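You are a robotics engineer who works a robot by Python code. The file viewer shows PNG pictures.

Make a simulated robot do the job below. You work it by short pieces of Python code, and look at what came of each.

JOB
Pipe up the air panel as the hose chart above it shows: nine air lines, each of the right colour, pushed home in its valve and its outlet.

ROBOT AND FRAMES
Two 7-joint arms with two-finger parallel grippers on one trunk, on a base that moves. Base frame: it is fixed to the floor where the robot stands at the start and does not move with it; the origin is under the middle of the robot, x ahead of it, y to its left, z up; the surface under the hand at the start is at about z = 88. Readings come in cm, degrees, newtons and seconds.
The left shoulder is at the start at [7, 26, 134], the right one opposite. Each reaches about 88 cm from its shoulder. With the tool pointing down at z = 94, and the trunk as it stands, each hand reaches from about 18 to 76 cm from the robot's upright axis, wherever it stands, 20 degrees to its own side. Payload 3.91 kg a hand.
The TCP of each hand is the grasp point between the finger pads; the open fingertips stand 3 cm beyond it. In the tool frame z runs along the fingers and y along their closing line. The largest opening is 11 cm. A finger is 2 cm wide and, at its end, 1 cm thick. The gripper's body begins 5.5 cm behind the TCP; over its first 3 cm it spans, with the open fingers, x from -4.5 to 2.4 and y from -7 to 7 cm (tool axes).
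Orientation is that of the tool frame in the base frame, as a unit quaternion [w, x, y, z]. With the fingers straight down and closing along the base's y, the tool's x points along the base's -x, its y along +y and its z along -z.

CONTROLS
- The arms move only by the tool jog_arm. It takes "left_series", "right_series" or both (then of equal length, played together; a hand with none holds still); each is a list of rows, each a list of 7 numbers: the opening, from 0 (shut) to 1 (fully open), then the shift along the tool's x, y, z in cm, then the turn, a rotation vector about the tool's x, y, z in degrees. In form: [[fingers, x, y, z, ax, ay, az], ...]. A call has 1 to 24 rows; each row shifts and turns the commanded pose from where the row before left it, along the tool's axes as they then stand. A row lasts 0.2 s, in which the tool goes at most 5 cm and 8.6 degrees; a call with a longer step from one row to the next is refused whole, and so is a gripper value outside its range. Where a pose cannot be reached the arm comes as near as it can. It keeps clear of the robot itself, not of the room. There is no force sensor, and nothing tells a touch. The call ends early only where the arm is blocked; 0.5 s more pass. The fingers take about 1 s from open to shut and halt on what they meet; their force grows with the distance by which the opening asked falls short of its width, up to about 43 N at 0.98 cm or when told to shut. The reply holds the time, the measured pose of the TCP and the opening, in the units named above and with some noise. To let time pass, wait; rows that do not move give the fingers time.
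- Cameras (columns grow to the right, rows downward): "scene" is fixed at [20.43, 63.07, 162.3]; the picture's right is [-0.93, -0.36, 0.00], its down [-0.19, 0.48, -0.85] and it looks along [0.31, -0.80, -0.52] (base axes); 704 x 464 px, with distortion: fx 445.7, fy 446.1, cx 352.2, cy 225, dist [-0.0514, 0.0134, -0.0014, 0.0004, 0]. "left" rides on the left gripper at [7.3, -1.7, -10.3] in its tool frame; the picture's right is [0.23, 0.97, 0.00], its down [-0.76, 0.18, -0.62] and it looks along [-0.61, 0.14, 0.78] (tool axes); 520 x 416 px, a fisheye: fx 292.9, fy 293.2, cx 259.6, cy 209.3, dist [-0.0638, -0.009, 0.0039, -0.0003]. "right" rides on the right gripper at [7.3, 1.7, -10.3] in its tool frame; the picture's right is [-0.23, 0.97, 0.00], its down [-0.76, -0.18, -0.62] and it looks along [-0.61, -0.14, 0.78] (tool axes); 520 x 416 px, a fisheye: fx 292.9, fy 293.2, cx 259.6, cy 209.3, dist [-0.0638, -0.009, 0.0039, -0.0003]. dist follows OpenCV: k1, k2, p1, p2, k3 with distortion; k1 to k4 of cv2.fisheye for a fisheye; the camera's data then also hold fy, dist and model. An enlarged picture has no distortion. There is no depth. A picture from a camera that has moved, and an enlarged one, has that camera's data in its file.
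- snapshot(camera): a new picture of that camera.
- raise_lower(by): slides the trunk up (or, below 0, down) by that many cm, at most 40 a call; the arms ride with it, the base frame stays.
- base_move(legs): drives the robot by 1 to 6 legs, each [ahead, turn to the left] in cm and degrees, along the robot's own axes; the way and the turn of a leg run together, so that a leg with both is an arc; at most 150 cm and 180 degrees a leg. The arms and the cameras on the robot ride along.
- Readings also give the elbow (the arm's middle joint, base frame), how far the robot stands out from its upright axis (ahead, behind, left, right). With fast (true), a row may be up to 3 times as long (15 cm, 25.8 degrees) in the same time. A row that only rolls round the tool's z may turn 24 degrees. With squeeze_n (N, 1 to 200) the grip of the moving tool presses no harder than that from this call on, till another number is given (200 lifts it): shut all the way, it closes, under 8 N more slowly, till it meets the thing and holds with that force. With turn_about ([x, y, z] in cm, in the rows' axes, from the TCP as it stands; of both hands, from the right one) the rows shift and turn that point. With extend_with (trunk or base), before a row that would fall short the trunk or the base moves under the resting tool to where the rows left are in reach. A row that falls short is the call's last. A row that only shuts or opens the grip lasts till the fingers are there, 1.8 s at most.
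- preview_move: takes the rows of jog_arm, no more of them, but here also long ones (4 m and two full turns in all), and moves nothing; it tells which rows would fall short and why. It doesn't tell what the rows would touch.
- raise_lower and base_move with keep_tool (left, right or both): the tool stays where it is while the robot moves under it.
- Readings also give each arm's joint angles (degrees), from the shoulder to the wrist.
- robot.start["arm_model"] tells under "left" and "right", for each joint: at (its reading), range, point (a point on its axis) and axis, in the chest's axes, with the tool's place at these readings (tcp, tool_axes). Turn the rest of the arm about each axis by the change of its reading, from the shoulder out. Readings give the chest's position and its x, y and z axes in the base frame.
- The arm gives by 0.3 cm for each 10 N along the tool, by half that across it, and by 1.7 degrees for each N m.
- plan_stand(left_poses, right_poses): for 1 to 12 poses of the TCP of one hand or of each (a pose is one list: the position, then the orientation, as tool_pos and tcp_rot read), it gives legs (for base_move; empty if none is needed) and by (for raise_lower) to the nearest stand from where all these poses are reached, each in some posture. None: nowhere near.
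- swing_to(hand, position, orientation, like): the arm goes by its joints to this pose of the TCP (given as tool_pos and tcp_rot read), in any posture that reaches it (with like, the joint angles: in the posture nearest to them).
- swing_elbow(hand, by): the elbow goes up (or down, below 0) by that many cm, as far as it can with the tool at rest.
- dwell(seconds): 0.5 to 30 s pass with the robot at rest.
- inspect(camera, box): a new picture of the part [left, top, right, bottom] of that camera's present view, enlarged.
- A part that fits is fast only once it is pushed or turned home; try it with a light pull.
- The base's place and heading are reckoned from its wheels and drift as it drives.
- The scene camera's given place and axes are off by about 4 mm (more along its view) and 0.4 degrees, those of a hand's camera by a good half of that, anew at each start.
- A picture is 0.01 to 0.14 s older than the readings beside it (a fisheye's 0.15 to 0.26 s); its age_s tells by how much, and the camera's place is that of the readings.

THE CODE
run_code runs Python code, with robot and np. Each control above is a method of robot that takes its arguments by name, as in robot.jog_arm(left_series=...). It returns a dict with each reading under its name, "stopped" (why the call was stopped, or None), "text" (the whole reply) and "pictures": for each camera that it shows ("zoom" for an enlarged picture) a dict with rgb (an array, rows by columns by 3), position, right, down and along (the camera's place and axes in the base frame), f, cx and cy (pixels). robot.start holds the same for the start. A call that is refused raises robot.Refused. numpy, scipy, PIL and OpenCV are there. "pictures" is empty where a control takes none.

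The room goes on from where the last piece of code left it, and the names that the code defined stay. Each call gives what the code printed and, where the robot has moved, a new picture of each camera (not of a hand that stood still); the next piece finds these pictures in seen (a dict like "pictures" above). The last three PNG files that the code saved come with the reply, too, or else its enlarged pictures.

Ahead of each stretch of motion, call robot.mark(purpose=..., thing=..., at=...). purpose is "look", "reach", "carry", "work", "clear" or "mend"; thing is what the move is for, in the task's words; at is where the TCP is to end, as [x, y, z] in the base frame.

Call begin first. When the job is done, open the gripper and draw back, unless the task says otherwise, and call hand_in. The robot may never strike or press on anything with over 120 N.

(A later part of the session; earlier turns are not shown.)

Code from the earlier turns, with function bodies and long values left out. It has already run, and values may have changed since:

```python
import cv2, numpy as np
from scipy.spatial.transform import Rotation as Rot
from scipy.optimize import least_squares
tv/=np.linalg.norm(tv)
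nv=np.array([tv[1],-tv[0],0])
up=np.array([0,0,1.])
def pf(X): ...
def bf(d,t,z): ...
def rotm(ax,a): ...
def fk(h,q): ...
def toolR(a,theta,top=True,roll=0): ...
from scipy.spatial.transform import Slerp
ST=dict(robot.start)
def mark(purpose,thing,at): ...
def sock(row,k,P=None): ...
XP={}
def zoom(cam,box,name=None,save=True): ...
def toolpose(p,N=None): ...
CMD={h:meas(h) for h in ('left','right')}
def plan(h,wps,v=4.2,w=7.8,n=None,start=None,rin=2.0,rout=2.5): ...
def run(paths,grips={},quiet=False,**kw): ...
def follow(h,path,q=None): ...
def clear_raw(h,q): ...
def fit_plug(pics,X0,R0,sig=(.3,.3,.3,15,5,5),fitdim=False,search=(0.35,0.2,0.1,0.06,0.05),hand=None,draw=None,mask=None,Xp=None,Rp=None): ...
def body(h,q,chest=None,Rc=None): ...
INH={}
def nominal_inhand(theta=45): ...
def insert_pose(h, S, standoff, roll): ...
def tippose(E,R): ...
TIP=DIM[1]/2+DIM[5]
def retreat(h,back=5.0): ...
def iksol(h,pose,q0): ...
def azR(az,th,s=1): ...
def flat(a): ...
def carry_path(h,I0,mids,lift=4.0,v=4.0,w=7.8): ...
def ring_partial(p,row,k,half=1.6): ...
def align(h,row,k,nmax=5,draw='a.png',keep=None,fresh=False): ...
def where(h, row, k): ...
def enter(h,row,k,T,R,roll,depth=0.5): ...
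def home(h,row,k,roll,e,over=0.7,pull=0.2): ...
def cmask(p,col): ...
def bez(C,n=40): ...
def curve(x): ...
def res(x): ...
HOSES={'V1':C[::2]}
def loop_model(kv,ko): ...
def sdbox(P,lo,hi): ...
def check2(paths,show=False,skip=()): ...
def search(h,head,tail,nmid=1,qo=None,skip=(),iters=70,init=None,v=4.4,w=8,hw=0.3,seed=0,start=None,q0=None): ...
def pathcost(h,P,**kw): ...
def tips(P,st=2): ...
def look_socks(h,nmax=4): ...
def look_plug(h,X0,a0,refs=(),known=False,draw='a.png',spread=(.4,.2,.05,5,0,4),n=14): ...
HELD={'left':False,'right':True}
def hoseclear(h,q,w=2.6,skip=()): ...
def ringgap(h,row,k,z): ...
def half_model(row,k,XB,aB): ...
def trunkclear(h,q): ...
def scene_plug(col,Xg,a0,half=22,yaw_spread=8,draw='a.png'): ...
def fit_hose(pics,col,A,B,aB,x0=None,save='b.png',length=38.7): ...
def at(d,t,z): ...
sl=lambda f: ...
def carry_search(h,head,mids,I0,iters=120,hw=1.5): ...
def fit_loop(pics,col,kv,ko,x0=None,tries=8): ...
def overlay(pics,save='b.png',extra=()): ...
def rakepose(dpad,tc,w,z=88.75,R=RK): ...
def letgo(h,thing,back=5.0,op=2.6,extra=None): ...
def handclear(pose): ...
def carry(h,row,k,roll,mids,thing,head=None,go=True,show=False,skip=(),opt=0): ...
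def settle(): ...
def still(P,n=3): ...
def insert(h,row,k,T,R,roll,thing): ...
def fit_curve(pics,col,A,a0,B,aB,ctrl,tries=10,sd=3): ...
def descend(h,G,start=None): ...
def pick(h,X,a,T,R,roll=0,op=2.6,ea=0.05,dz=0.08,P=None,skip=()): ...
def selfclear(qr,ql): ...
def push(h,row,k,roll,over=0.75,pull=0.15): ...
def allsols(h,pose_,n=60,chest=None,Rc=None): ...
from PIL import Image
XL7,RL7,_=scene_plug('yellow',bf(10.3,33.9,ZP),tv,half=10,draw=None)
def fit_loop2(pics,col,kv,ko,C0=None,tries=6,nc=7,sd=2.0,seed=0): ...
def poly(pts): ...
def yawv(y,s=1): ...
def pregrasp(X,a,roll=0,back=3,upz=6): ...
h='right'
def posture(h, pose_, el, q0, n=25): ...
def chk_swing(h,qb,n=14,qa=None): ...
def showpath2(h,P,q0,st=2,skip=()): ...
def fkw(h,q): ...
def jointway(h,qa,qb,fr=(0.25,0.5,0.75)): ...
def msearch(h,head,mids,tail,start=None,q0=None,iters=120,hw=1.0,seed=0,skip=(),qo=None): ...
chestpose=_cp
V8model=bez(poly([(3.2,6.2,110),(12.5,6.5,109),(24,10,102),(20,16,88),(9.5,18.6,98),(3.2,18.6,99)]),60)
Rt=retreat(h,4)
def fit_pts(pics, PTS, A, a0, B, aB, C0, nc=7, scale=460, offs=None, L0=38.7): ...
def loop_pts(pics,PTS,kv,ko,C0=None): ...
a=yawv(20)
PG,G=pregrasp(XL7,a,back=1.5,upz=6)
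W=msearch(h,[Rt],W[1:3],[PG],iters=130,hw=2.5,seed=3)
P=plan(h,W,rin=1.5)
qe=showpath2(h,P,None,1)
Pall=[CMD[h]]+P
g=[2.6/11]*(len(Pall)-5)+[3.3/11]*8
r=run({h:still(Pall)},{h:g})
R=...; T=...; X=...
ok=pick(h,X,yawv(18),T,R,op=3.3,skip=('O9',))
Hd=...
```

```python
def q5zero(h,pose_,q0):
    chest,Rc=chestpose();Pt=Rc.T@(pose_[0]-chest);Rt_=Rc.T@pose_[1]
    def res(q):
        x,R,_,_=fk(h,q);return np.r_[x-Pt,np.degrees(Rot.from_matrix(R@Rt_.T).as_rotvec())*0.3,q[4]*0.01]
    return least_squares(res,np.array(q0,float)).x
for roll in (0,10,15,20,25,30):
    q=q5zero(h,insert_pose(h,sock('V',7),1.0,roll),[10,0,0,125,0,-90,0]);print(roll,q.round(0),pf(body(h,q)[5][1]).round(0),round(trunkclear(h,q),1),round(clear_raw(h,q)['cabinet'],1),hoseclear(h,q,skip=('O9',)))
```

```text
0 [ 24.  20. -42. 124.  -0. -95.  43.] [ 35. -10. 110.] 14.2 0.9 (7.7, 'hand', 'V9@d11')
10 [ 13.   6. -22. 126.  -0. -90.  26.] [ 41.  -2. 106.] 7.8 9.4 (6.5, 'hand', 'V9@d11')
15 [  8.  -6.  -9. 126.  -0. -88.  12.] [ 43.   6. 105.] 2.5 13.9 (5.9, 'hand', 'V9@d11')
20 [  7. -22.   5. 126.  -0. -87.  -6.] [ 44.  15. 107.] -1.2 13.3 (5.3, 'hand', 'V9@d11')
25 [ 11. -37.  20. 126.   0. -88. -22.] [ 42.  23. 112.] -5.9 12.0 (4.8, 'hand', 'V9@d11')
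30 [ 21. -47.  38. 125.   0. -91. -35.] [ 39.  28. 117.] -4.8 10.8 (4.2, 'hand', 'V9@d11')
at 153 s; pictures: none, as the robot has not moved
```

```python
roll=11;I0=insert_pose(h,sock('V',7),2.5,roll)
M=[tippose(bf(13,26,99),toolR(yawv(50),35,False,0)),tippose(bf(9,18,105),toolR(yawv(76),34,False,4))]
Wc3=msearch(h,[Hd],M,[I0],iters=150,skip=('O9',),hw=3.5)
Pc=plan(h,Wc3);showpath2(h,Pc+[insert_pose(h,sock('V',7),-1.8,roll)],None,1,skip=('O9',))
print(check2({h:Pc+[insert_pose(h,sock('V',7),-1.8,roll)]},skip=('O9',)))
```

```text
search 5.7 [[-0.0, 1.0, 1.0, -5.0, -1.0, -2.0], [-0.0, 2.0, -4.0, 7.0, -5.0, -4.0]]
0 tip [11. 33. 90.] [ 13.  -3. -18.  83. -59. -47.   9.] el [ 40.   4. 106.] cab 12.6 pan 8.0 sh 4.7 tr 3.5 m 20 e 0.00 (1.8, 'stalk', 'O6@d13')
1 tip [11. 32. 93.] [ 10.  -3. -16.  93. -61. -53.  17.] el [ 42.   4. 105.] cab 13.6 pan 8.9 sh 7.8 tr 3.5 m 20 e 0.00 (3.4, 'hand', 'O6@d9')
2 tip [10. 30. 96.] [  8.  -3. -14. 100. -60. -59.  22.] el [ 43.   4. 105.] cab 14.0 pan 9.3 sh 10.2 tr 3.6 m 20 e 0.00 (3.5, 'hand', 'O6@d9')
3 tip [ 9. 28. 98.] [  7.  -4. -13. 106. -56. -63.  24.] el [ 44.   4. 105.] cab 14.6 pan 9.5 sh 12.1 tr 3.7 m 19 e 0.00 (4.3, 'hand', 'O6@d9')
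4 tip [ 9. 26. 99.] [  5.  -4. -13. 110. -50. -65.  25.] el [ 45.   5. 105.] cab 14.9 pan 9.7 sh 13.1 tr 3.8 m 19 e 0.00 (5.0, 'plug', 'O6')
5 tip [  8.  25. 100.] [  2.  -4. -12. 112. -42. -64.  24.] el [ 47.   4. 104.] cab 14.4 pan 9.9 sh 13.4 tr 4.1 m 19 e 0.00 (3.9, 'finger', 'O6@d7')
6 tip [  7.  23. 100.] [  0.  -4. -11. 114. -36. -63.  23.] el [ 48.   4. 104.] cab 14.0 pan 10.0 sh 13.4 tr 4.2 m 19 e 0.00 (2.5, 'finger', 'O6@d7')
7 tip [  7.  21. 101.] [ -1.  -4.  -9. 116. -31. -64.  24.] el [ 49.   5. 104.] cab 13.6 pan 10.0 sh 14.4 tr 3.9 m 19 e 0.00 (1.5, 'finger', 'O6@d6')
8 tip [  6.  18. 104.] [  0.  -5.  -8. 121. -27. -71.  26.] el [ 48.   5. 104.] cab 13.1 pan 9.7 sh 17.3 tr 3.3 m 18 e 0.00 (4.2, 'finger', 'O6@d6')
9 tip [  5.  15. 107.] [  4.  -5.  -7. 125. -25. -80.  29.] el [ 46.   5. 105.] cab 12.6 pan 9.2 sh 17.6 tr 3.3 m 18 e 0.00 (5.5, 'hand', 'V9@d12')
10 tip [  5.  13. 109.] [  6.  -5.  -7. 127. -24. -87.  31.] el [ 44.   5. 105.] cab 12.2 pan 8.8 sh 16.5 tr 3.3 m 17 e 0.00 (6.1, 'hand', 'V9@d11')
11 tip [  5.  12. 110.] [  8.  -5.  -7. 128. -24. -90.  31.] el [ 43.   5. 105.] cab 12.0 pan 8.6 sh 16.0 tr 3.2 m 16 e 0.00 (6.6, 'hand', 'V9@d11')
12 tip [  1.  12. 110.] [ 13.  -4.  -6. 120. -24. -88.  32.] el [ 40.   5. 106.] cab 11.9 pan 4.3 sh 14.4 tr 3.1 m 19 e 0.00 (6.6, 'hand', 'V9@d9')
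right 13 rows {'cab': 11.9, 'panel': 4.3, 'shelf': 4.7, 'trunk': 3.1, 'margin': 15.9, 'err': 0.0} hose (1.5, 'finger', 'O6@d6') row 8 end q [ 13.  -4.  -6. 120. -24. -88.  32.] elbow [ 40.   5. 106.]
arm to arm 26.0 | every row is in reach
True
at 153 s; pictures: scene
```

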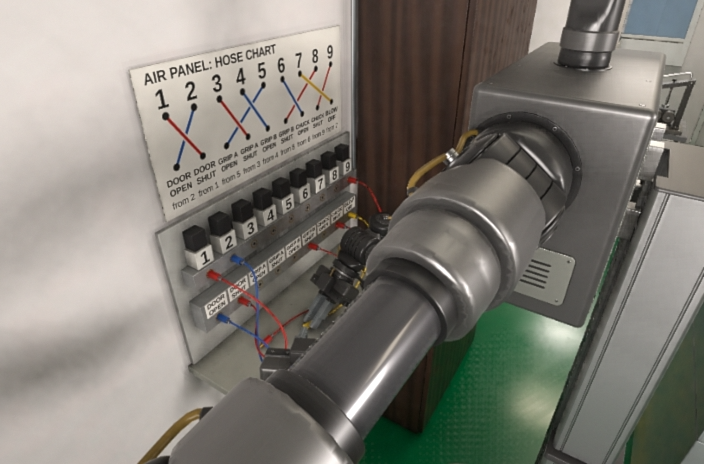

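```python
for dz,dd in ((2.5,1),(3.5,1.5)):
    Wt=[Wc3[0],(Wc3[1][0]+0.5*dz*up-dd*nv,Wc3[1][1]),(Wc3[2][0]+dz*up-dd*nv,Wc3[2][1]),Wc3[3]]
    Pt_=plan(h,Wt);showpath2(h,Pt_+[insert_pose(h,sock('V',7),-1.8,roll)],None,2,skip=('O9',));print()
```

```text
0 tip [11. 33. 90.] [ 13.  -3. -18.  83. -59. -47.   9.] el [ 40.   4. 106.] cab 12.6 pan 8.0 sh 4.7 tr 3.5 m 20 e 0.00 (1.7, 'stalk', 'O6@d13')
2 tip [11. 30. 96.] [  8.  -3. -14. 102. -62. -59.  23.] el [ 43.   4. 105.] cab 14.1 pan 9.8 sh 10.7 tr 3.6 m 20 e 0.00 (4.0, 'hand', 'O6@d9')
4 tip [ 10.  27. 100.] [  5.  -5. -11. 113. -58. -67.  31.] el [ 45.   5. 105.] cab 14.6 pan 10.6 sh 14.4 tr 3.4 m 18 e 0.00 (6.1, 'plug', 'O6')
6 tip [  8.  23. 102.] [  1.  -5.  -9. 117. -45. -66.  30.] el [ 48.   5. 104.] cab 13.6 pan 10.9 sh 15.3 tr 3.7 m 18 e 0.00 (3.9, 'finger', 'O6@d7')
8 tip [  7.  19. 105.] [  1.  -7.  -5. 123. -38. -72.  33.] el [ 48.   6. 104.] cab 12.5 pan 10.5 sh 18.3 tr 2.9 m 16 e 0.00 (5.2, 'finger', 'O6@d6')
10 tip [  5.  13. 109.] [  7. -13.   3. 127. -41. -88.  35.] el [ 44.  10. 106.] cab 11.8 pan 8.9 sh 17.0 tr 0.7 m 10 e 0.00 (6.2, 'hand', 'V9@d11')
12 tip [  1.  12. 110.] [ 14.  -9.   1. 120. -42. -88.  41.] el [ 39.   7. 107.] cab 10.9 pan 4.3 sh 14.5 tr 1.5 m 14 e 0.00 (6.6, 'hand', 'V9@d9')

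0 tip [11. 33. 90.] [ 13.  -3. -18.  83. -59. -47.   9.] el [ 40.   4. 106.] cab 12.6 pan 8.0 sh 4.7 tr 3.5 m 20 e 0.00 (1.7, 'stalk', 'O6@d13')
2 tip [11. 30. 96.] [  8.  -4. -14. 102. -63. -59.  24.] el [ 43.   4. 105.] cab 14.1 pan 10.0 sh 10.8 tr 3.6 m 19 e 0.00 (4.3, 'hand', 'O6@d9')
4 tip [ 10.  27. 101.] [  5.  -5. -11. 114. -62. -68.  34.] el [ 45.   5. 105.] cab 14.5 pan 11.1 sh 14.9 tr 3.3 m 18 e 0.00 (6.6, 'plug', 'O6')
6 tip [  9.  23. 103.] [  1.  -6.  -8. 119. -50. -68.  34.] el [ 48.   5. 104.] cab 13.3 pan 11.4 sh 16.1 tr 3.4 m 17 e 0.00 (4.6, 'finger', 'O6@d7')
8 tip [  7.  19. 106.] [  1.  -8.  -3. 124. -45. -73.  38.] el [ 48.   6. 105.] cab 12.1 pan 10.9 sh 18.7 tr 2.7 m 15 e 0.00 (5.8, 'finger', 'O6@d7')
10 tip [  5.  13. 109.] [  8. -18.  10. 127. -52. -88.  37.] el [ 44.  13. 107.] cab 11.6 pan 9.0 sh 17.3 tr -0.4 m 5 e 0.00 (6.3, 'hand', 'V9@d11')
12 tip [  1.  12. 110.] [ 15. -12.   6. 120. -53. -89.  47.] el [ 39.   9. 107.] cab 10.3 pan 4.3 sh 14.7 tr 0.6 m 11 e 0.00 (6.6, 'hand', 'V9@d9')
at 153 s; pictures: none, as the robot has not moved
```

```python
HOSES['guard']=HOSES['O6'][:12]+3.0*up
Wc4=msearch(h,[Hd],[(Wc3[1][0]+1.0*up,Wc3[1][1]),(Wc3[2][0]+2.5*up,rotm(nv,np.radians(-4))@Wc3[2][1])],[I0],iters=200,skip=('O9',),hw=3.5,seed=5)
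HOSES.pop('guard')
Pc=plan(h,Wc4);showpath2(h,Pc+[insert_pose(h,sock('V',7),-1.8,roll)],None,1,skip=('O9',))
print(check2({h:Pc+[insert_pose(h,sock('V',7),-1.8,roll)]},skip=('O9',)))
```

```text
search 5.6 [[-1.0, 3.0, -1.0, -3.0, -3.0, 9.0], [-2.0, 3.0, 1.0, 3.0, 3.0, -13.0]]
0 tip [11. 33. 90.] [ 13.  -3. -18.  83. -59. -47.   9.] el [ 40.   4. 106.] cab 12.6 pan 7.9 sh 4.6 tr 3.5 m 20 e 0.00 (1.7, 'stalk', 'O6@d13')
1 tip [11. 32. 93.] [ 11.  -3. -16.  92. -61. -52.  16.] el [ 41.   4. 105.] cab 13.4 pan 8.7 sh 7.6 tr 3.6 m 20 e 0.00 (3.3, 'hand', 'O6@d9')
2 tip [ 9. 30. 96.] [  9.  -3. -14.  98. -60. -55.  20.] el [ 42.   4. 105.] cab 13.4 pan 8.4 sh 9.7 tr 3.7 m 20 e 0.00 (3.1, 'hand', 'O6@d8')
3 tip [ 8. 29. 97.] [  8.  -4. -12. 102. -57. -59.  23.] el [ 43.   4. 105.] cab 14.0 pan 8.3 sh 11.3 tr 3.5 m 19 e 0.00 (3.4, 'hand', 'O6@d8')
4 tip [ 8. 28. 99.] [  7.  -5. -12. 106. -53. -63.  25.] el [ 44.   5. 105.] cab 14.8 pan 8.4 sh 12.7 tr 3.2 m 18 e 0.00 (4.4, 'hand', 'O6@d8')
5 tip [  7.  26. 100.] [  6.  -6. -12. 109. -46. -67.  26.] el [ 45.   6. 105.] cab 15.6 pan 8.4 sh 14.1 tr 3.0 m 17 e 0.00 (5.3, 'plug', 'O6')
6 tip [  6.  25. 101.] [  5.  -5. -15. 112. -36. -70.  25.] el [ 45.   5. 105.] cab 16.0 pan 8.5 sh 15.5 tr 3.1 m 18 e 0.00 (4.9, 'finger', 'O6@d5')
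7 tip [  6.  24. 103.] [  6.  -2. -20. 114. -24. -74.  26.] el [ 44.   4. 105.] cab 15.3 pan 8.6 sh 16.5 tr 4.1 m 21 e 0.00 (4.2, 'finger', 'O6@d5')
8 tip [  5.  22. 104.] [  9.   3. -27. 117. -13. -78.  30.] el [ 43.   1. 105.] cab 12.7 pan 8.3 sh 15.6 tr 5.5 m 26 e 0.00 (4.3, 'finger', 'O6@d5')
9 tip [  5.  19. 106.] [ 12.   7. -30. 120.  -7. -83.  35.] el [ 41.  -2. 106.] cab 10.1 pan 8.1 sh 14.9 tr 7.1 m 24 e 0.00 (6.1, 'finger', 'O6@d5')
10 tip [  5.  16. 108.] [ 11.   6. -24. 125.  -7. -87.  33.] el [ 42.  -1. 105.] cab 10.6 pan 8.3 sh 15.2 tr 7.0 m 19 e 0.00 (7.2, 'hand', 'V9@d12')
11 tip [  5.  13. 109.] [ 10.   4. -20. 127.  -6. -89.  29.] el [ 42.  -1. 105.] cab 11.2 pan 8.5 sh 15.4 tr 6.7 m 17 e 0.00 (6.6, 'hand', 'V9@d11')
12 tip [  5.  12. 110.] [ 10.   4. -18. 128.  -5. -90.  27.] el [ 42.  -0. 105.] cab 11.2 pan 8.6 sh 15.4 tr 6.6 m 16 e 0.00 (6.6, 'hand', 'V9@d11')
13 tip [  1.  12. 110.] [ 14.   0. -15. 121.  -3. -88.  21.] el [ 40.   2. 106.] cab 10.8 pan 4.3 sh 14.3 tr 5.0 m 23 e 0.00 (6.6, 'hand', 'V9@d9')
right 14 rows {'cab': 10.1, 'panel': 4.3, 'shelf': 4.6, 'trunk': 3.0, 'margin': 15.8, 'err': 0.0} hose (1.7, 'stalk', 'O6@d13') row 1 end q [ 14.   0. -15. 121.  -3. -88.  21.] elbow [ 40.   2. 106.]
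arm to arm 26.2 | every row is in reach
True
at 153 s; pictures: scene
```

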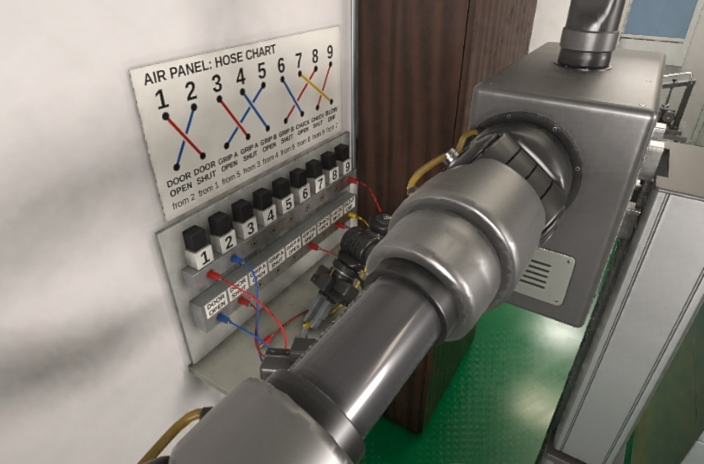

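```python
mark('carry','yellow air line from BLOW OFF to valve 7',I0[0]);r=run({h:still(Pc)})
if not r.get('stopped'):
    T,R,e=align(h,'V',7)
```

```text
right t 156.0 tip [  4.9   12.45 109.94] err d,t,z [-0.04  0.01 -0.02] rot [-0.11  0.14  0.01] w 1.36 q [9.2, 2.4, -16.6, 128.2, -6.8, -90.2, 26.6] elbow [ 43.   0. 105.] chest z 142.0
in hand: centre from fingertip (along,side,up) [-0.    0.    0.08] rot(roll,pitch,yaw) [ 0.66  0.5  -1.37] 47 43
['V6 0.92', 'V8 0.90', 'V5 0.91', 'V4 0.92', 'target n=32 off(+0.01,+0.00)'] nu [ 0.01  0.09  0.08 -0.21  0.02  0.07] worst 0.6
tip-socket (d,t,z) [ 2.46  0.08 -0.02] axis err (t,z) deg [ 0.56 -0.06]
at 156 s; pictures: scene, right, a.png
```

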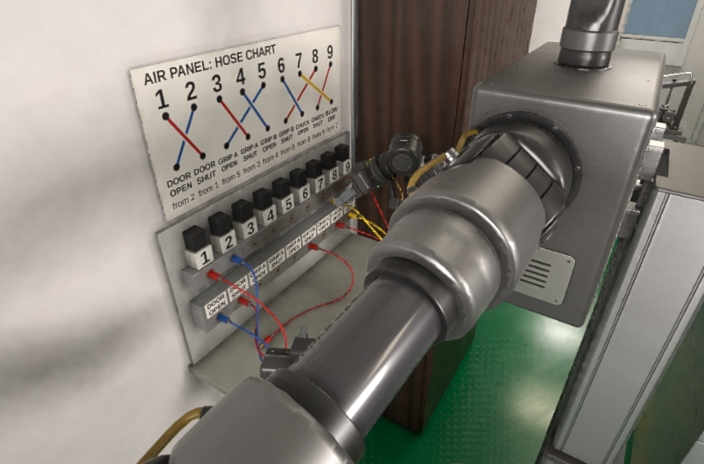

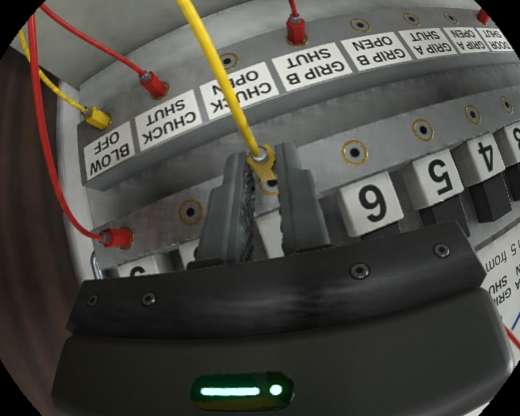

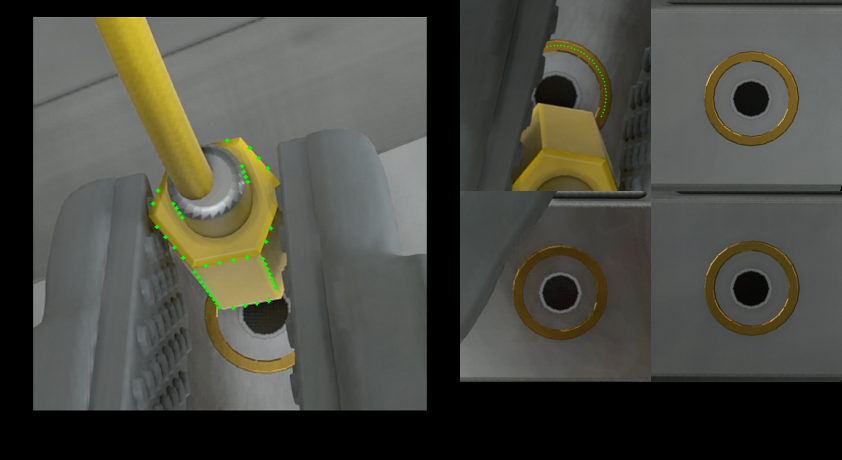

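```python
old=INH[h]
p=zoom(h,[222,120,306,204],None,False);T_,R_=toolpose(p);hand=(T_,R_,ST[h+'_width']+0.14)
xn,rn=nominal_inhand();res_=[]
for yw in (-1.5,0,1,2):
    for sd in (0,0.03):
        r0=rn@Rot.from_rotvec(np.radians([0.5,0.3,yw])).as_matrix();x0=old[0]+rn[:,1]*sd
        Xf,Rf,i=fit_plug([p],T_+R_@x0,R_@r0,sig=(.1,.06,.1,5,2,1.5),hand=hand,search=(0.05,0.04,0.03),draw=True)
        x=R_.T@(Xf-T_);ri=R_.T@Rf
        print(yw,sd,(x-[0,0,3])@rn,np.degrees(Rot.from_matrix(rn.T@ri).as_rotvec()),i['n'],i['inl'],'tip side',round(float((x+TIP*ri[:,0]-[0,0,3])@rn[:,1]),3));res_.append((i['inl'],x,ri,i['im']))
b=max(res_,key=lambda r:r[0])
Image.fromarray(np.hstack([cv2.resize(b[3],(800,800)),cv2.resize(p['rgb'],(800,800))])).save('a.png')
```

```text
-1.5 0 [0.01 0.   0.08] [ 0.65  0.49 -1.36] 48 45 tip side -0.057
-1.5 0.03 [0.01 0.   0.08] [ 0.61  0.47 -1.37] 48 45 tip side -0.058
0 0 [ 0.   -0.    0.08] [ 0.36  0.47 -1.53] 45 42 tip side -0.069
0 0.03 [ 0.01 -0.    0.08] [ 0.36  0.44 -1.53] 44 41 tip side -0.07
1 0 [ 0.01 -0.    0.08] [ 0.34  0.45 -1.55] 44 41 tip side -0.071
1 0.03 [ 0.01 -0.    0.08] [ 0.35  0.45 -1.52] 44 41 tip side -0.069
2 0 [-0.02 -0.    0.08] [ 0.24  0.47 -1.41] 44 42 tip side -0.063
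2 0.03 [ 0.01 -0.    0.08] [ 0.37  0.44 -1.5 ] 44 41 tip side -0.068
at 156 s; pictures: a.png
```

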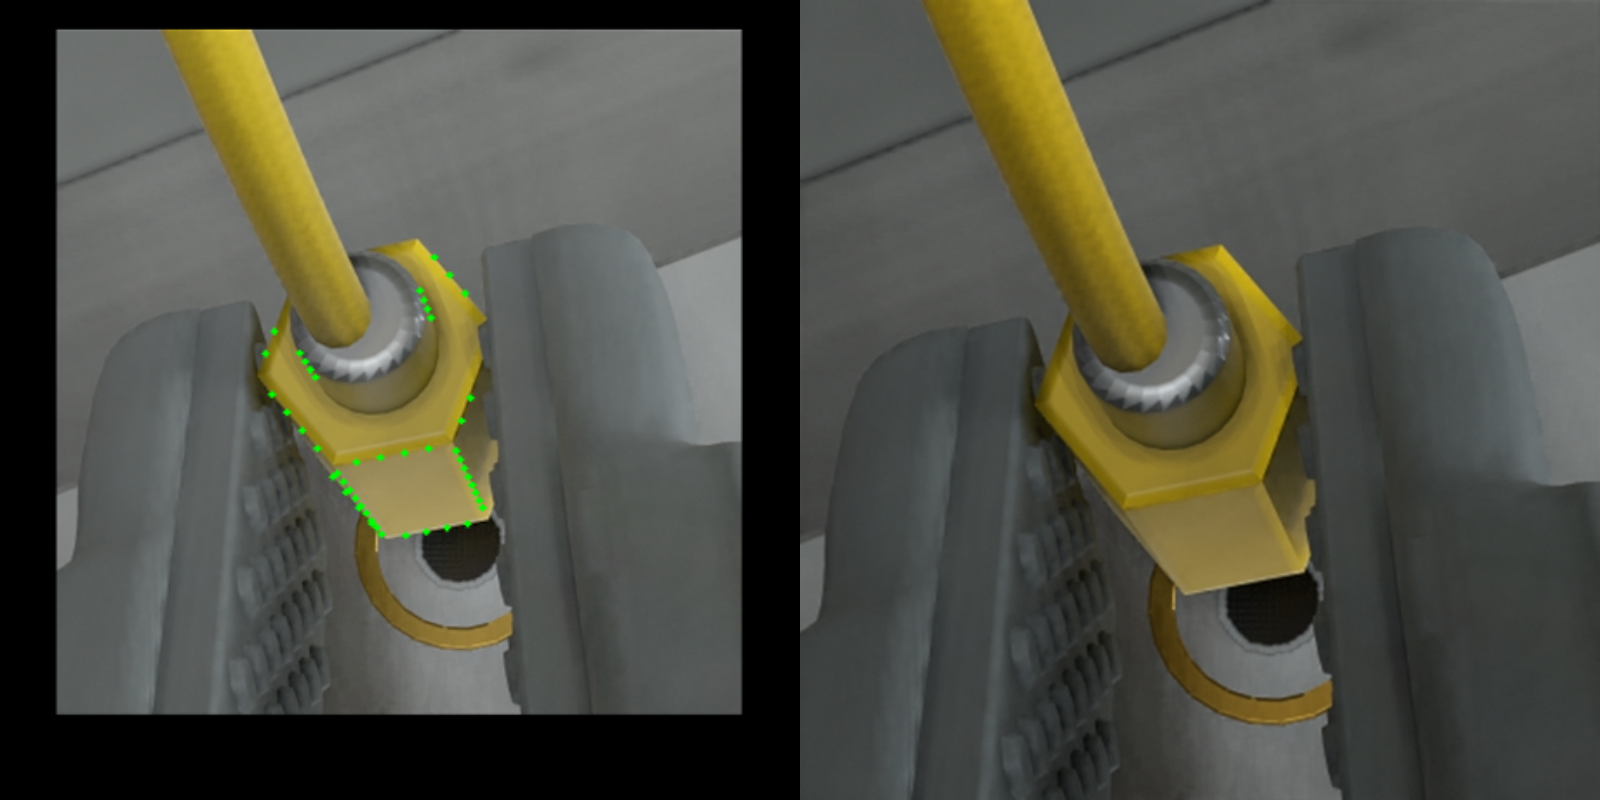

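```python
ok=insert(h,'V',7,T,R,roll,'yellow air line into valve 7');print(ok)
```

```text
right t 157.6 tip [  2.04  12.55 109.9 ] err d,t,z [ 0.07  0.19 -0.09] rot [0.08 0.03 0.09] w 1.36 q [12.6, 1.4, -15.7, 123.0, -6.5, -88.4, 26.2] elbow [ 40.   1. 106.] chest z 141.95
  tip-socket if no slip [-0.48  0.01 -0.03] from 3 sockets
right t 159.5 tip [  1.37  12.61 109.98] err d,t,z [-0.02  0.24 -0.04] rot [-0.1   0.26  0.04] w 1.36 q [13.0, 0.1, -14.3, 122.0, -6.4, -88.3, 24.2] elbow [ 40.   2. 106.] chest z 141.9
  tip-socket if no slip [-1.18  0.   -0.02] from 3 sockets
  slip along 0.03 48 48 gap 0.04 gap by ring None
True
at 160 s; pictures: scene, right, a.png
```

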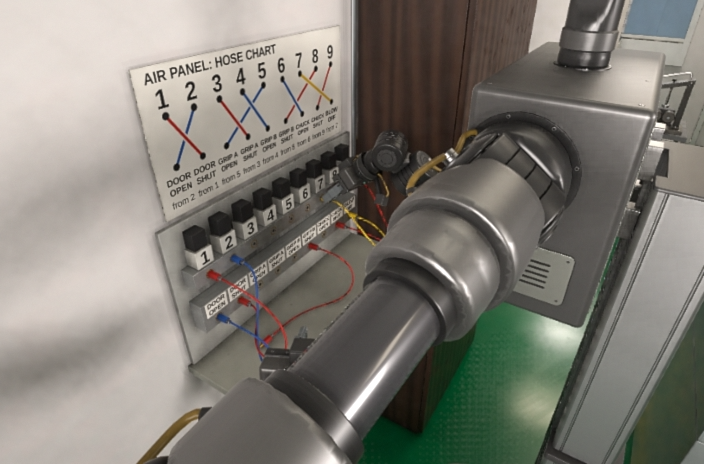

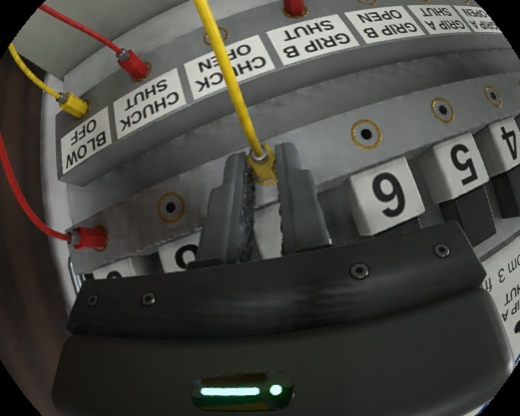

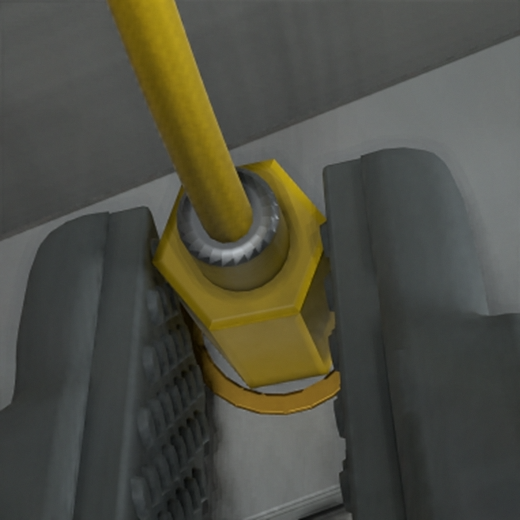

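```python
HELD[h]=False;HOSES.pop('O9')
ps=zoom('scene',[215,150,415,380],None,False);pl2=zoom('left',[190,0,400,170],None,False);prr=zoom('right',[0,0,330,260],None,False)
pics=[ps,pl2,prr];overlay(pics)
```

```text
at 160 s; pictures: b.png
```

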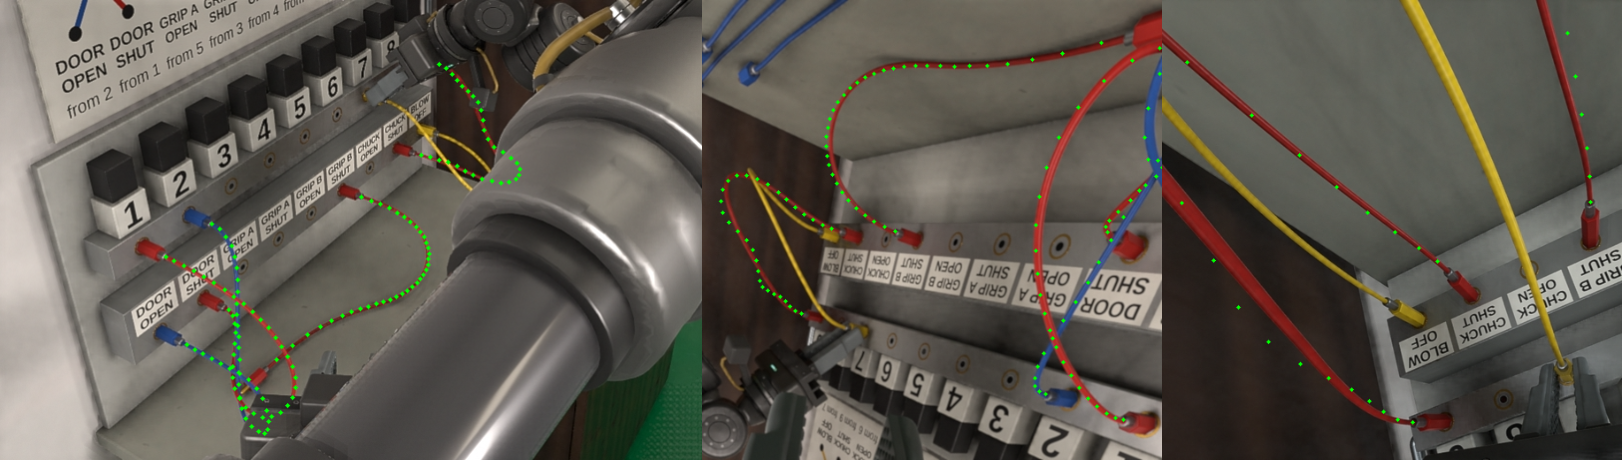

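```python
HOSES['V9']=loop_pts(pics,[[(455,77),(470,92),(483,120),(497,148),(430,157),(450,163),(478,177)],[(790,303),(760,275),(738,230),(724,190),(735,176),(765,183),(800,210),(825,227)],[(1390,418),(1340,380),(1280,315),(1220,245),(1170,185),(1420,245),(1350,190),(1270,125),(1180,50)]],9,8,HOSES['V9'])
HOSES['V7']=loop_pts(pics,[[(395,107),(420,127),(445,158),(468,188),(455,142),(475,158),(490,175)],[(830,320),(805,282),(780,230),(760,190),(750,172),(775,203),(800,225)],[(1555,330),(1530,260),(1495,170),(1450,80),(1412,5),(1370,285),(1300,230),(1230,168),(1170,105)]],7,9)
overlay(pics)
# O7 by the left hand, now and with the V8-O6 loop
O6half=HOSES['O6'];HELD['left']=True
for roll_ in (-20,-30,-40,-50):
    out=[]
    for so in (2.5,-1.25):
        I=insert_pose('left',sock('O',7),so,roll_);s=allsols('left',I,n=40);q=np.array(s[0][3],float);q,_=iksol('left',I,q)
        HOSES['O6']=O6half;c1=hoseclear('left',q);HOSES['O6']=V8model;c2=hoseclear('left',q);out.append((c1,c2))
    print(roll_,out)
HOSES['O6']=O6half;HELD['left']=False
```

```text
1.04 [[3, 0, 110], [7, 0, 108], [10, 2, 108], [12, 4, 106], [15, 5, 103], [17, 4, 101], [17, 3, 97], [14, 3, 96], [10, 4, 97], [7, 6, 99]]
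0.77 [[3, 12, 110], [7, 13, 109], [10, 13, 106], [12, 12, 103], [14, 11, 100], [16, 9, 98], [16, 5, 96], [13, 2, 96], [10, 1, 98], [7, 1, 99]]
-20 [((-0.3, 'finger', 'V7@d11'), (-0.3, 'finger', 'V7@d11')), ((-2.4, 'hand', 'V7@d9'), (-2.4, 'hand', 'V7@d9'))]
-30 [((0.1, 'hand', 'V7@d10'), (0.1, 'hand', 'V7@d10')), ((-1.8, 'hand', 'V7@d9'), (-1.8, 'hand', 'V7@d9'))]
-40 [((0.5, 'hand', 'V7@d11'), (0.5, 'hand', 'V7@d11')), ((-0.8, 'hand', 'V7@d9'), (-0.8, 'hand', 'V7@d9'))]
-50 [((1.0, 'hand', 'V7@d12'), (1.0, 'hand', 'V7@d12')), ((0.0, 'hand', 'V7@d10'), (0.0, 'hand', 'V7@d10'))]
at 160 s; pictures: b.png
```

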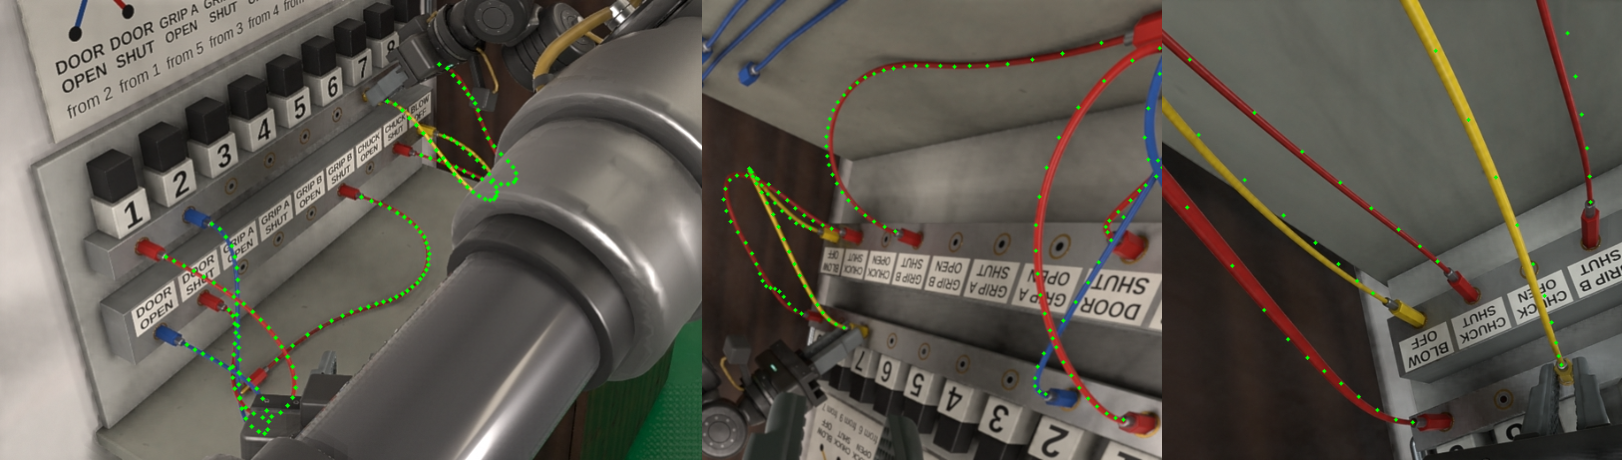

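```python
for k in ('R4','R3','R2'):
    for yaw in (0,10,20):
        PG_,G_=pregrasp(XP[k],yawv(yaw,-1),0,2,5);s=allsols('left',G_,n=50)
        q,_=iksol('left',G_,np.array(s[0][3],float));q2,_=iksol('left',PG_,q)
        print(k,yaw,q.round(0),s[0][2],pf(body('left',q)[5][1]).round(0),hoseclear('left',q),hoseclear('left',q2))
print(np.round(ST['left_joint angles']),np.round(ST['right_joint angles']))
```

```text
R4 0 [ 42.  -0. -81.  70. -37. -17.  38.] 23 [ 26.  50. 114.] (0.1, 'hand', 'O6@d12') (1.4, 'hand', 'V7@d13')
R4 10 [ 46.   1. -94.  77. -24. -23.  53.] 24 [ 24.  51. 115.] (0.7, 'box', 'V7@d15') (2.0, 'finger', 'V7@d15')
R4 20 [ 35.   2. -81.  80. -22. -35.  44.] 25 [ 29.  51. 111.] (1.2, 'box', 'V7@d15') (2.3, 'finger', 'V7@d16')
R3 0 [ 47. -17. -95.  54. -28. -11.  48.] 6 [ 26.  39. 118.] (-1.1, 'hand', 'V9@d16') (-1.3, 'hand', 'V9@d17')
R3 10 [ 35. -15. -79.  59. -26. -28.  35.] 8 [ 30.  41. 113.] (-0.5, 'hand', 'V9@d16') (-0.6, 'hand', 'V9@d17')
R3 20 [ 35. -14. -86.  63. -16. -34.  44.] 9 [ 31.  41. 113.] (0.2, 'hand', 'V9@d17') (0.3, 'hand', 'V9@d17')
R2 0 [ 44.   1. -92.  79. -29. -20.  47.] 24 [ 25.  51. 115.] (2.6, 'hand', 'V7@d16') (3.1, 'hand', 'V7@d14')
R2 10 [ 41.   2. -93.  83. -23. -30.  51.] 25 [ 26.  52. 113.] (3.6, 'hand', 'V7@d15') (4.4, 'finger', 'V7@d16')
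R2 20 [  42.    2. -100.   86.  -13.  -38.   58.] 25 [ 26.  51. 113.] (4.6, 'hand', 'V7@d15') (4.8, 'finger', 'V7@d16')
[  36.   86. -104.  132.   22.   17.   37.] [ 13.   0. -14. 122.  -6. -88.  24.]
at 160 s; pictures: none, as the robot has not moved
```

```python
Rt=retreat('right',5);Rt=(Rt[0]-3.5*tv,Rt[1])
Pr=[CMD['right']]+plan('right',[retreat('right',3),Rt],v=3,rin=1.5)
qr=showpath2('right',Pr,None,1)
h='left';a=yawv(12,-1);PG,G=pregrasp(XP['R4'],a,0,2,5)
W=search(h,[],[PG],nmid=1,qo=qr,iters=70,hw=2)
P=plan(h,W,v=4.5,w=8);qe=showpath2(h,P,None,2);showpath2(h,descend(h,G,PG),qe,2)
print(check2({'left':P,'right':Pr}))
q,_=iksol('left',insert_pose('left',sock('O',7),-1.25,-50),qe);print(q.round(0),selfclear(qr,q))
```

```text
0 tip [  1.  12. 110.] [ 13.   0. -14. 122.  -6. -88.  25.] el [ 40.   2. 106.] cab 11.1 pan 5.1 sh 14.4 tr 5.1 m 22 e 0.00 (0.1, 'finger', 'V7@d3')
1 tip [  2.  12. 111.] [ 13.  -0. -14. 125.  -6. -91.  24.] el [ 40.   2. 106.] cab 11.5 pan 6.2 sh 14.5 tr 4.8 m 19 e 0.00 (0.1, 'finger', 'V7@d3')
2 tip [  4.  11. 113.] [ 11.  -4.  -9. 130.  -5. -95.  16.] el [ 41.   4. 106.] cab 12.3 pan 8.1 sh 14.9 tr 3.4 m 14 e 0.00 (2.1, 'finger', 'V7@d4')
3 tip [  5.   9. 113.] [ 11.  -6.  -5. 132.  -2. -97.   8.] el [ 42.   6. 106.] cab 11.7 pan 8.9 sh 15.2 tr 2.4 m 12 e 0.00 (3.1, 'finger', 'V7@d4')
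4 tip [  5.   8. 113.] [ 11.  -7.  -4. 133.  -0. -97.   5.] el [ 42.   6. 106.] cab 11.4 pan 9.2 sh 15.2 tr 2.2 m 11 e 0.00 (3.7, 'finger', 'V7@d4')
search 5.3 [[0.0, 0.0, 0.0, 0.0, 0.0, 0.0]]
0 tip [ 27.  50. 110.] [  37.   83. -104.  133.   20.   13.   37.] el [ 47.  91. 136.] cab 66.6 pan 27.1 sh 19.5 tr 14.4 m 11 e 0.00 (12.3, 'finger', 'V1@d15')
2 tip [ 25.  43. 107.] [  40.   71. -102.  134.   14.   -4.   36.] el [ 42.  88. 130.] cab 59.2 pan 24.1 sh 16.1 tr 10.6 m 10 e 0.00 (9.1, 'finger', 'V1@d15')
4 tip [ 23.  36. 104.] [  43.   56. -101.  132.    8.  -19.   40.] el [ 35.  83. 124.] cab 51.4 pan 21.8 sh 14.0 tr 10.3 m 12 e 0.00 (7.8, 'hand', 'V1@d15')
6 tip [ 22.  28. 101.] [  48.   41. -101.  125.    1.  -29.   47.] el [ 29.  76. 121.] cab 43.5 pan 19.6 sh 12.1 tr 9.7 m 19 e 0.00 (9.2, 'hand', 'V1@d15')
8 tip [20. 20. 98.] [  52.   26. -102.  114.   -9.  -33.   57.] el [ 24.  67. 120.] cab 35.7 pan 17.4 sh 10.5 tr 12.5 m 30 e 0.00 (6.9, 'finger', 'O6@d13')
10 tip [19. 13. 95.] [  55.   12. -102.   99.  -19.  -31.   66.] el [ 21.  58. 120.] cab 27.4 pan 13.5 sh 9.1 tr 15.7 m 35 e 0.00 (3.7, 'finger', 'V7@d15')
12 tip [18.  9. 94.] [  55.    5. -101.   90.  -23.  -28.   68.] el [ 20.  53. 120.] cab 23.4 pan 12.6 sh 8.4 tr 16.4 m 28 e 0.00 (2.0, 'finger', 'V7@d15')
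0 tip [18.  9. 93.] [  55.    4. -102.   88.  -22.  -27.   67.] el [ 21.  53. 120.] cab 23.1 pan 12.8 sh 7.7 tr 16.0 m 27 e 0.00 (2.1, 'hand', 'V7@d14')
2 tip [18.  8. 90.] [  52.    1. -103.   81.  -19.  -24.   64.] el [ 22.  51. 118.] cab 21.7 pan 13.7 sh 4.7 tr 14.3 m 24 e 0.00 (0.7, 'box', 'V7@d15')
4 tip [17.  7. 89.] [  51.    0. -104.   78.  -17.  -22.   62.] el [ 22.  50. 118.] cab 21.5 pan 13.6 sh 3.4 tr 13.6 m 23 e 0.00 (0.8, 'box', 'V7@d15')
left 13 rows {'cab': 23.4, 'panel': 12.6, 'shelf': 8.4, 'trunk': 9.6, 'margin': 9.6, 'err': 0.0} hose (2.0, 'finger', 'V7@d15') row 13 end q [  55.    5. -101.   90.  -23.  -28.   68.] elbow [ 20.  53. 120.]
right 5 rows {'cab': 11.1, 'panel': 5.1, 'shelf': 14.4, 'trunk': 2.2, 'margin': 11.4, 'err': 0.0} hose (0.1, 'finger', 'V7@d3') row 1 end q [ 11.  -7.  -4. 133.  -0. -97.   5.] elbow [ 42.   6. 106.]
arm to arm 11.4 | every row is in reach
True
[ 34.   4. -76.  83.  14. -41.  98.] 7.1528333075155395
at 160 s; pictures: scene
```

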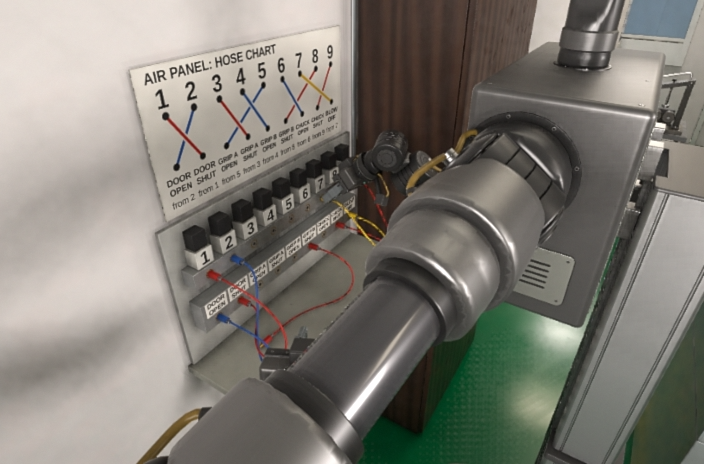

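```python
Rt=retreat('right',5.5);Pr=[CMD['right']]+plan('right',[Rt],v=3,rin=1.5);qr=follow('right',Pr)[-1][0]
print(qr.round(0),selfclear(qr,q),trunkclear('right',qr))
if selfclear(qr,q)>4.5 and check2({'left':P,'right':Pr}):
    mark('reach','right plug of a blue air line, for CHUCK OPEN',PG[0])
    r=run({'left':still(P),'right':Pr},{'left':2.4/11,'right':2.6/11})
    if not r.get('stopped'):
        X,Rp,T,R=look_plug(h,XP['R4'],-tv,refs=('R3','R2','R1'),known=False);print(pf(X),pf(XP['R4']))
```

```text
[ 12.  -2. -13. 132.  -6. -98.  22.] 5.366687373736159 4.193094683337999
left 13 rows {'cab': 23.4, 'panel': 12.6, 'shelf': 8.4, 'trunk': 9.6, 'margin': 9.6, 'err': 0.0} hose (2.0, 'finger', 'V7@d15') row 13 end q [  55.    5. -101.   90.  -23.  -28.   68.] elbow [ 20.  53. 120.]
right 5 rows {'cab': 11.1, 'panel': 5.1, 'shelf': 14.4, 'trunk': 4.2, 'margin': 11.6, 'err': 0.0} hose (0.1, 'finger', 'V7@d3') row 1 end q [ 12.  -2. -13. 132.  -6. -98.  22.] elbow [ 41.   3. 106.]
arm to arm 8.6 | every row is in reach
left t 163.0 tip [18.1   9.24 93.89] err d,t,z [0.21 0.01 0.06] rot [ 0.2  -0.21 -0.07] w 2.36 q [54.0, 5.3, -99.7, 90.5, -23.6, -28.4, 66.5] elbow [ 21.  54. 119.] chest z 141.94
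right t 163.0 tip [  5.39  11.65 113.77] err d,t,z [ 0.08  0.   -0.03] rot [-0.08  0.29  0.06] w 2.63 q [12.4, -0.9, -14.0, 132.5, -4.0, -98.5, 20.9] elbow [ 40.   3. 105.] chest z 141.94
refs 1 3 nu [-0.04  0.05 -0.05  0.01 -0.02 -0.02] worst 0.5 | plug [17.43  7.22 88.63] yaw(from +t toward the panel) -179.8 pitch 0.2 roll -0.1 66 61 | tool-cmd [0.23 0.1  0.03]
[17.43  7.22 88.63] [17.46  7.28 88.67]
at 163 s; pictures: scene, right, left, a.png
```

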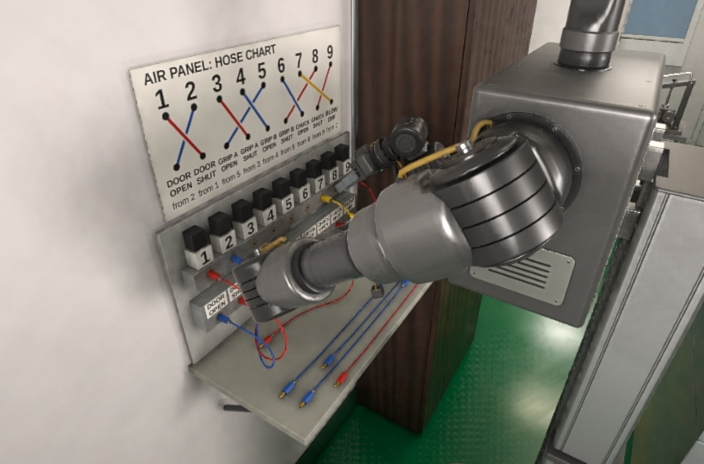

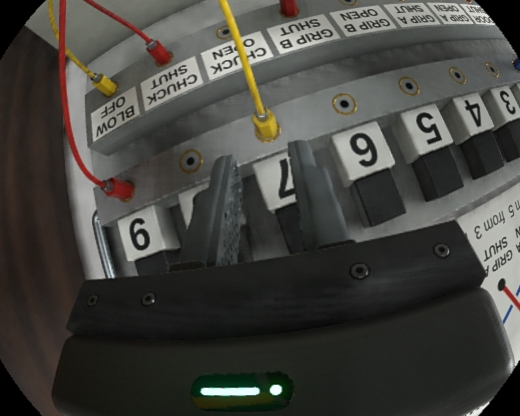

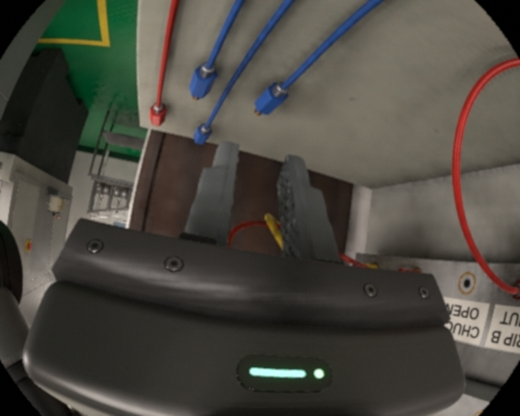

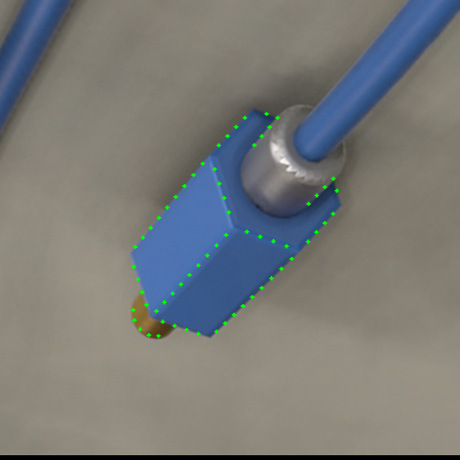

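```python
ok=pick(h,X,yawv(10,-1),T,R,op=2.4);print(ok)
if ok:
    for roll_ in (-40,-45,-50,-55):
        out=[]
        for so in (2.5,0.5,-1.25):
            q,_=iksol('left',insert_pose('left',sock('O',7),so,roll_),np.array([34,4,-76,83,14,-41,98.]))
            out.append([hoseclear('left',q,skip=[k for k in HOSES if k!=n])[:2] for n in ('V7','O6')])
        print(roll_,out)
```

```text
left 5 rows {'cab': 21.3, 'panel': 13.1, 'shelf': 3.2, 'trunk': 13.4, 'margin': 23.0, 'err': 0.0} hose (0.3, 'box', 'V7@d15') row 3 end q [  51.   -0. -102.   76.  -19.  -20.   60.] elbow [ 22.  50. 118.]
arm to arm 8.9 | every row is in reach
left t 165.1 tip [17.43  7.06 88.79] err d,t,z [ 0.25 -0.04  0.12] rot [0.34 0.07 0.11] w 1.32 q [51.1, -0.1, -102.9, 76.2, -19.1, -20.2, 60.6] elbow [ 22.  50. 118.] chest z 142.09
in hand: centre from fingertip (along,side,up) [-0.11 -0.03 -0.06] rot(roll,pitch,yaw) [ 0.98  0.27 -1.21] 40 40
True
-40 [[(0.5, 'hand'), (2.6, 'finger')], [(-0.9, 'hand'), (1.9, 'hand')], [(-0.8, 'hand'), (1.2, 'hand')]]
-45 [[(0.7, 'hand'), (2.3, 'finger')], [(-0.7, 'hand'), (1.5, 'hand')], [(-0.3, 'hand'), (0.8, 'hand')]]
-50 [[(0.9, 'hand'), (1.9, 'finger')], [(-0.4, 'hand'), (1.1, 'hand')], [(0.1, 'hand'), (0.4, 'hand')]]
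-55 [[(1.2, 'hand'), (1.6, 'finger')], [(0.0, 'hand'), (0.8, 'hand')], [(0.6, 'hand'), (0.1, 'hand')]]
at 165 s; pictures: scene, left, a.png
```

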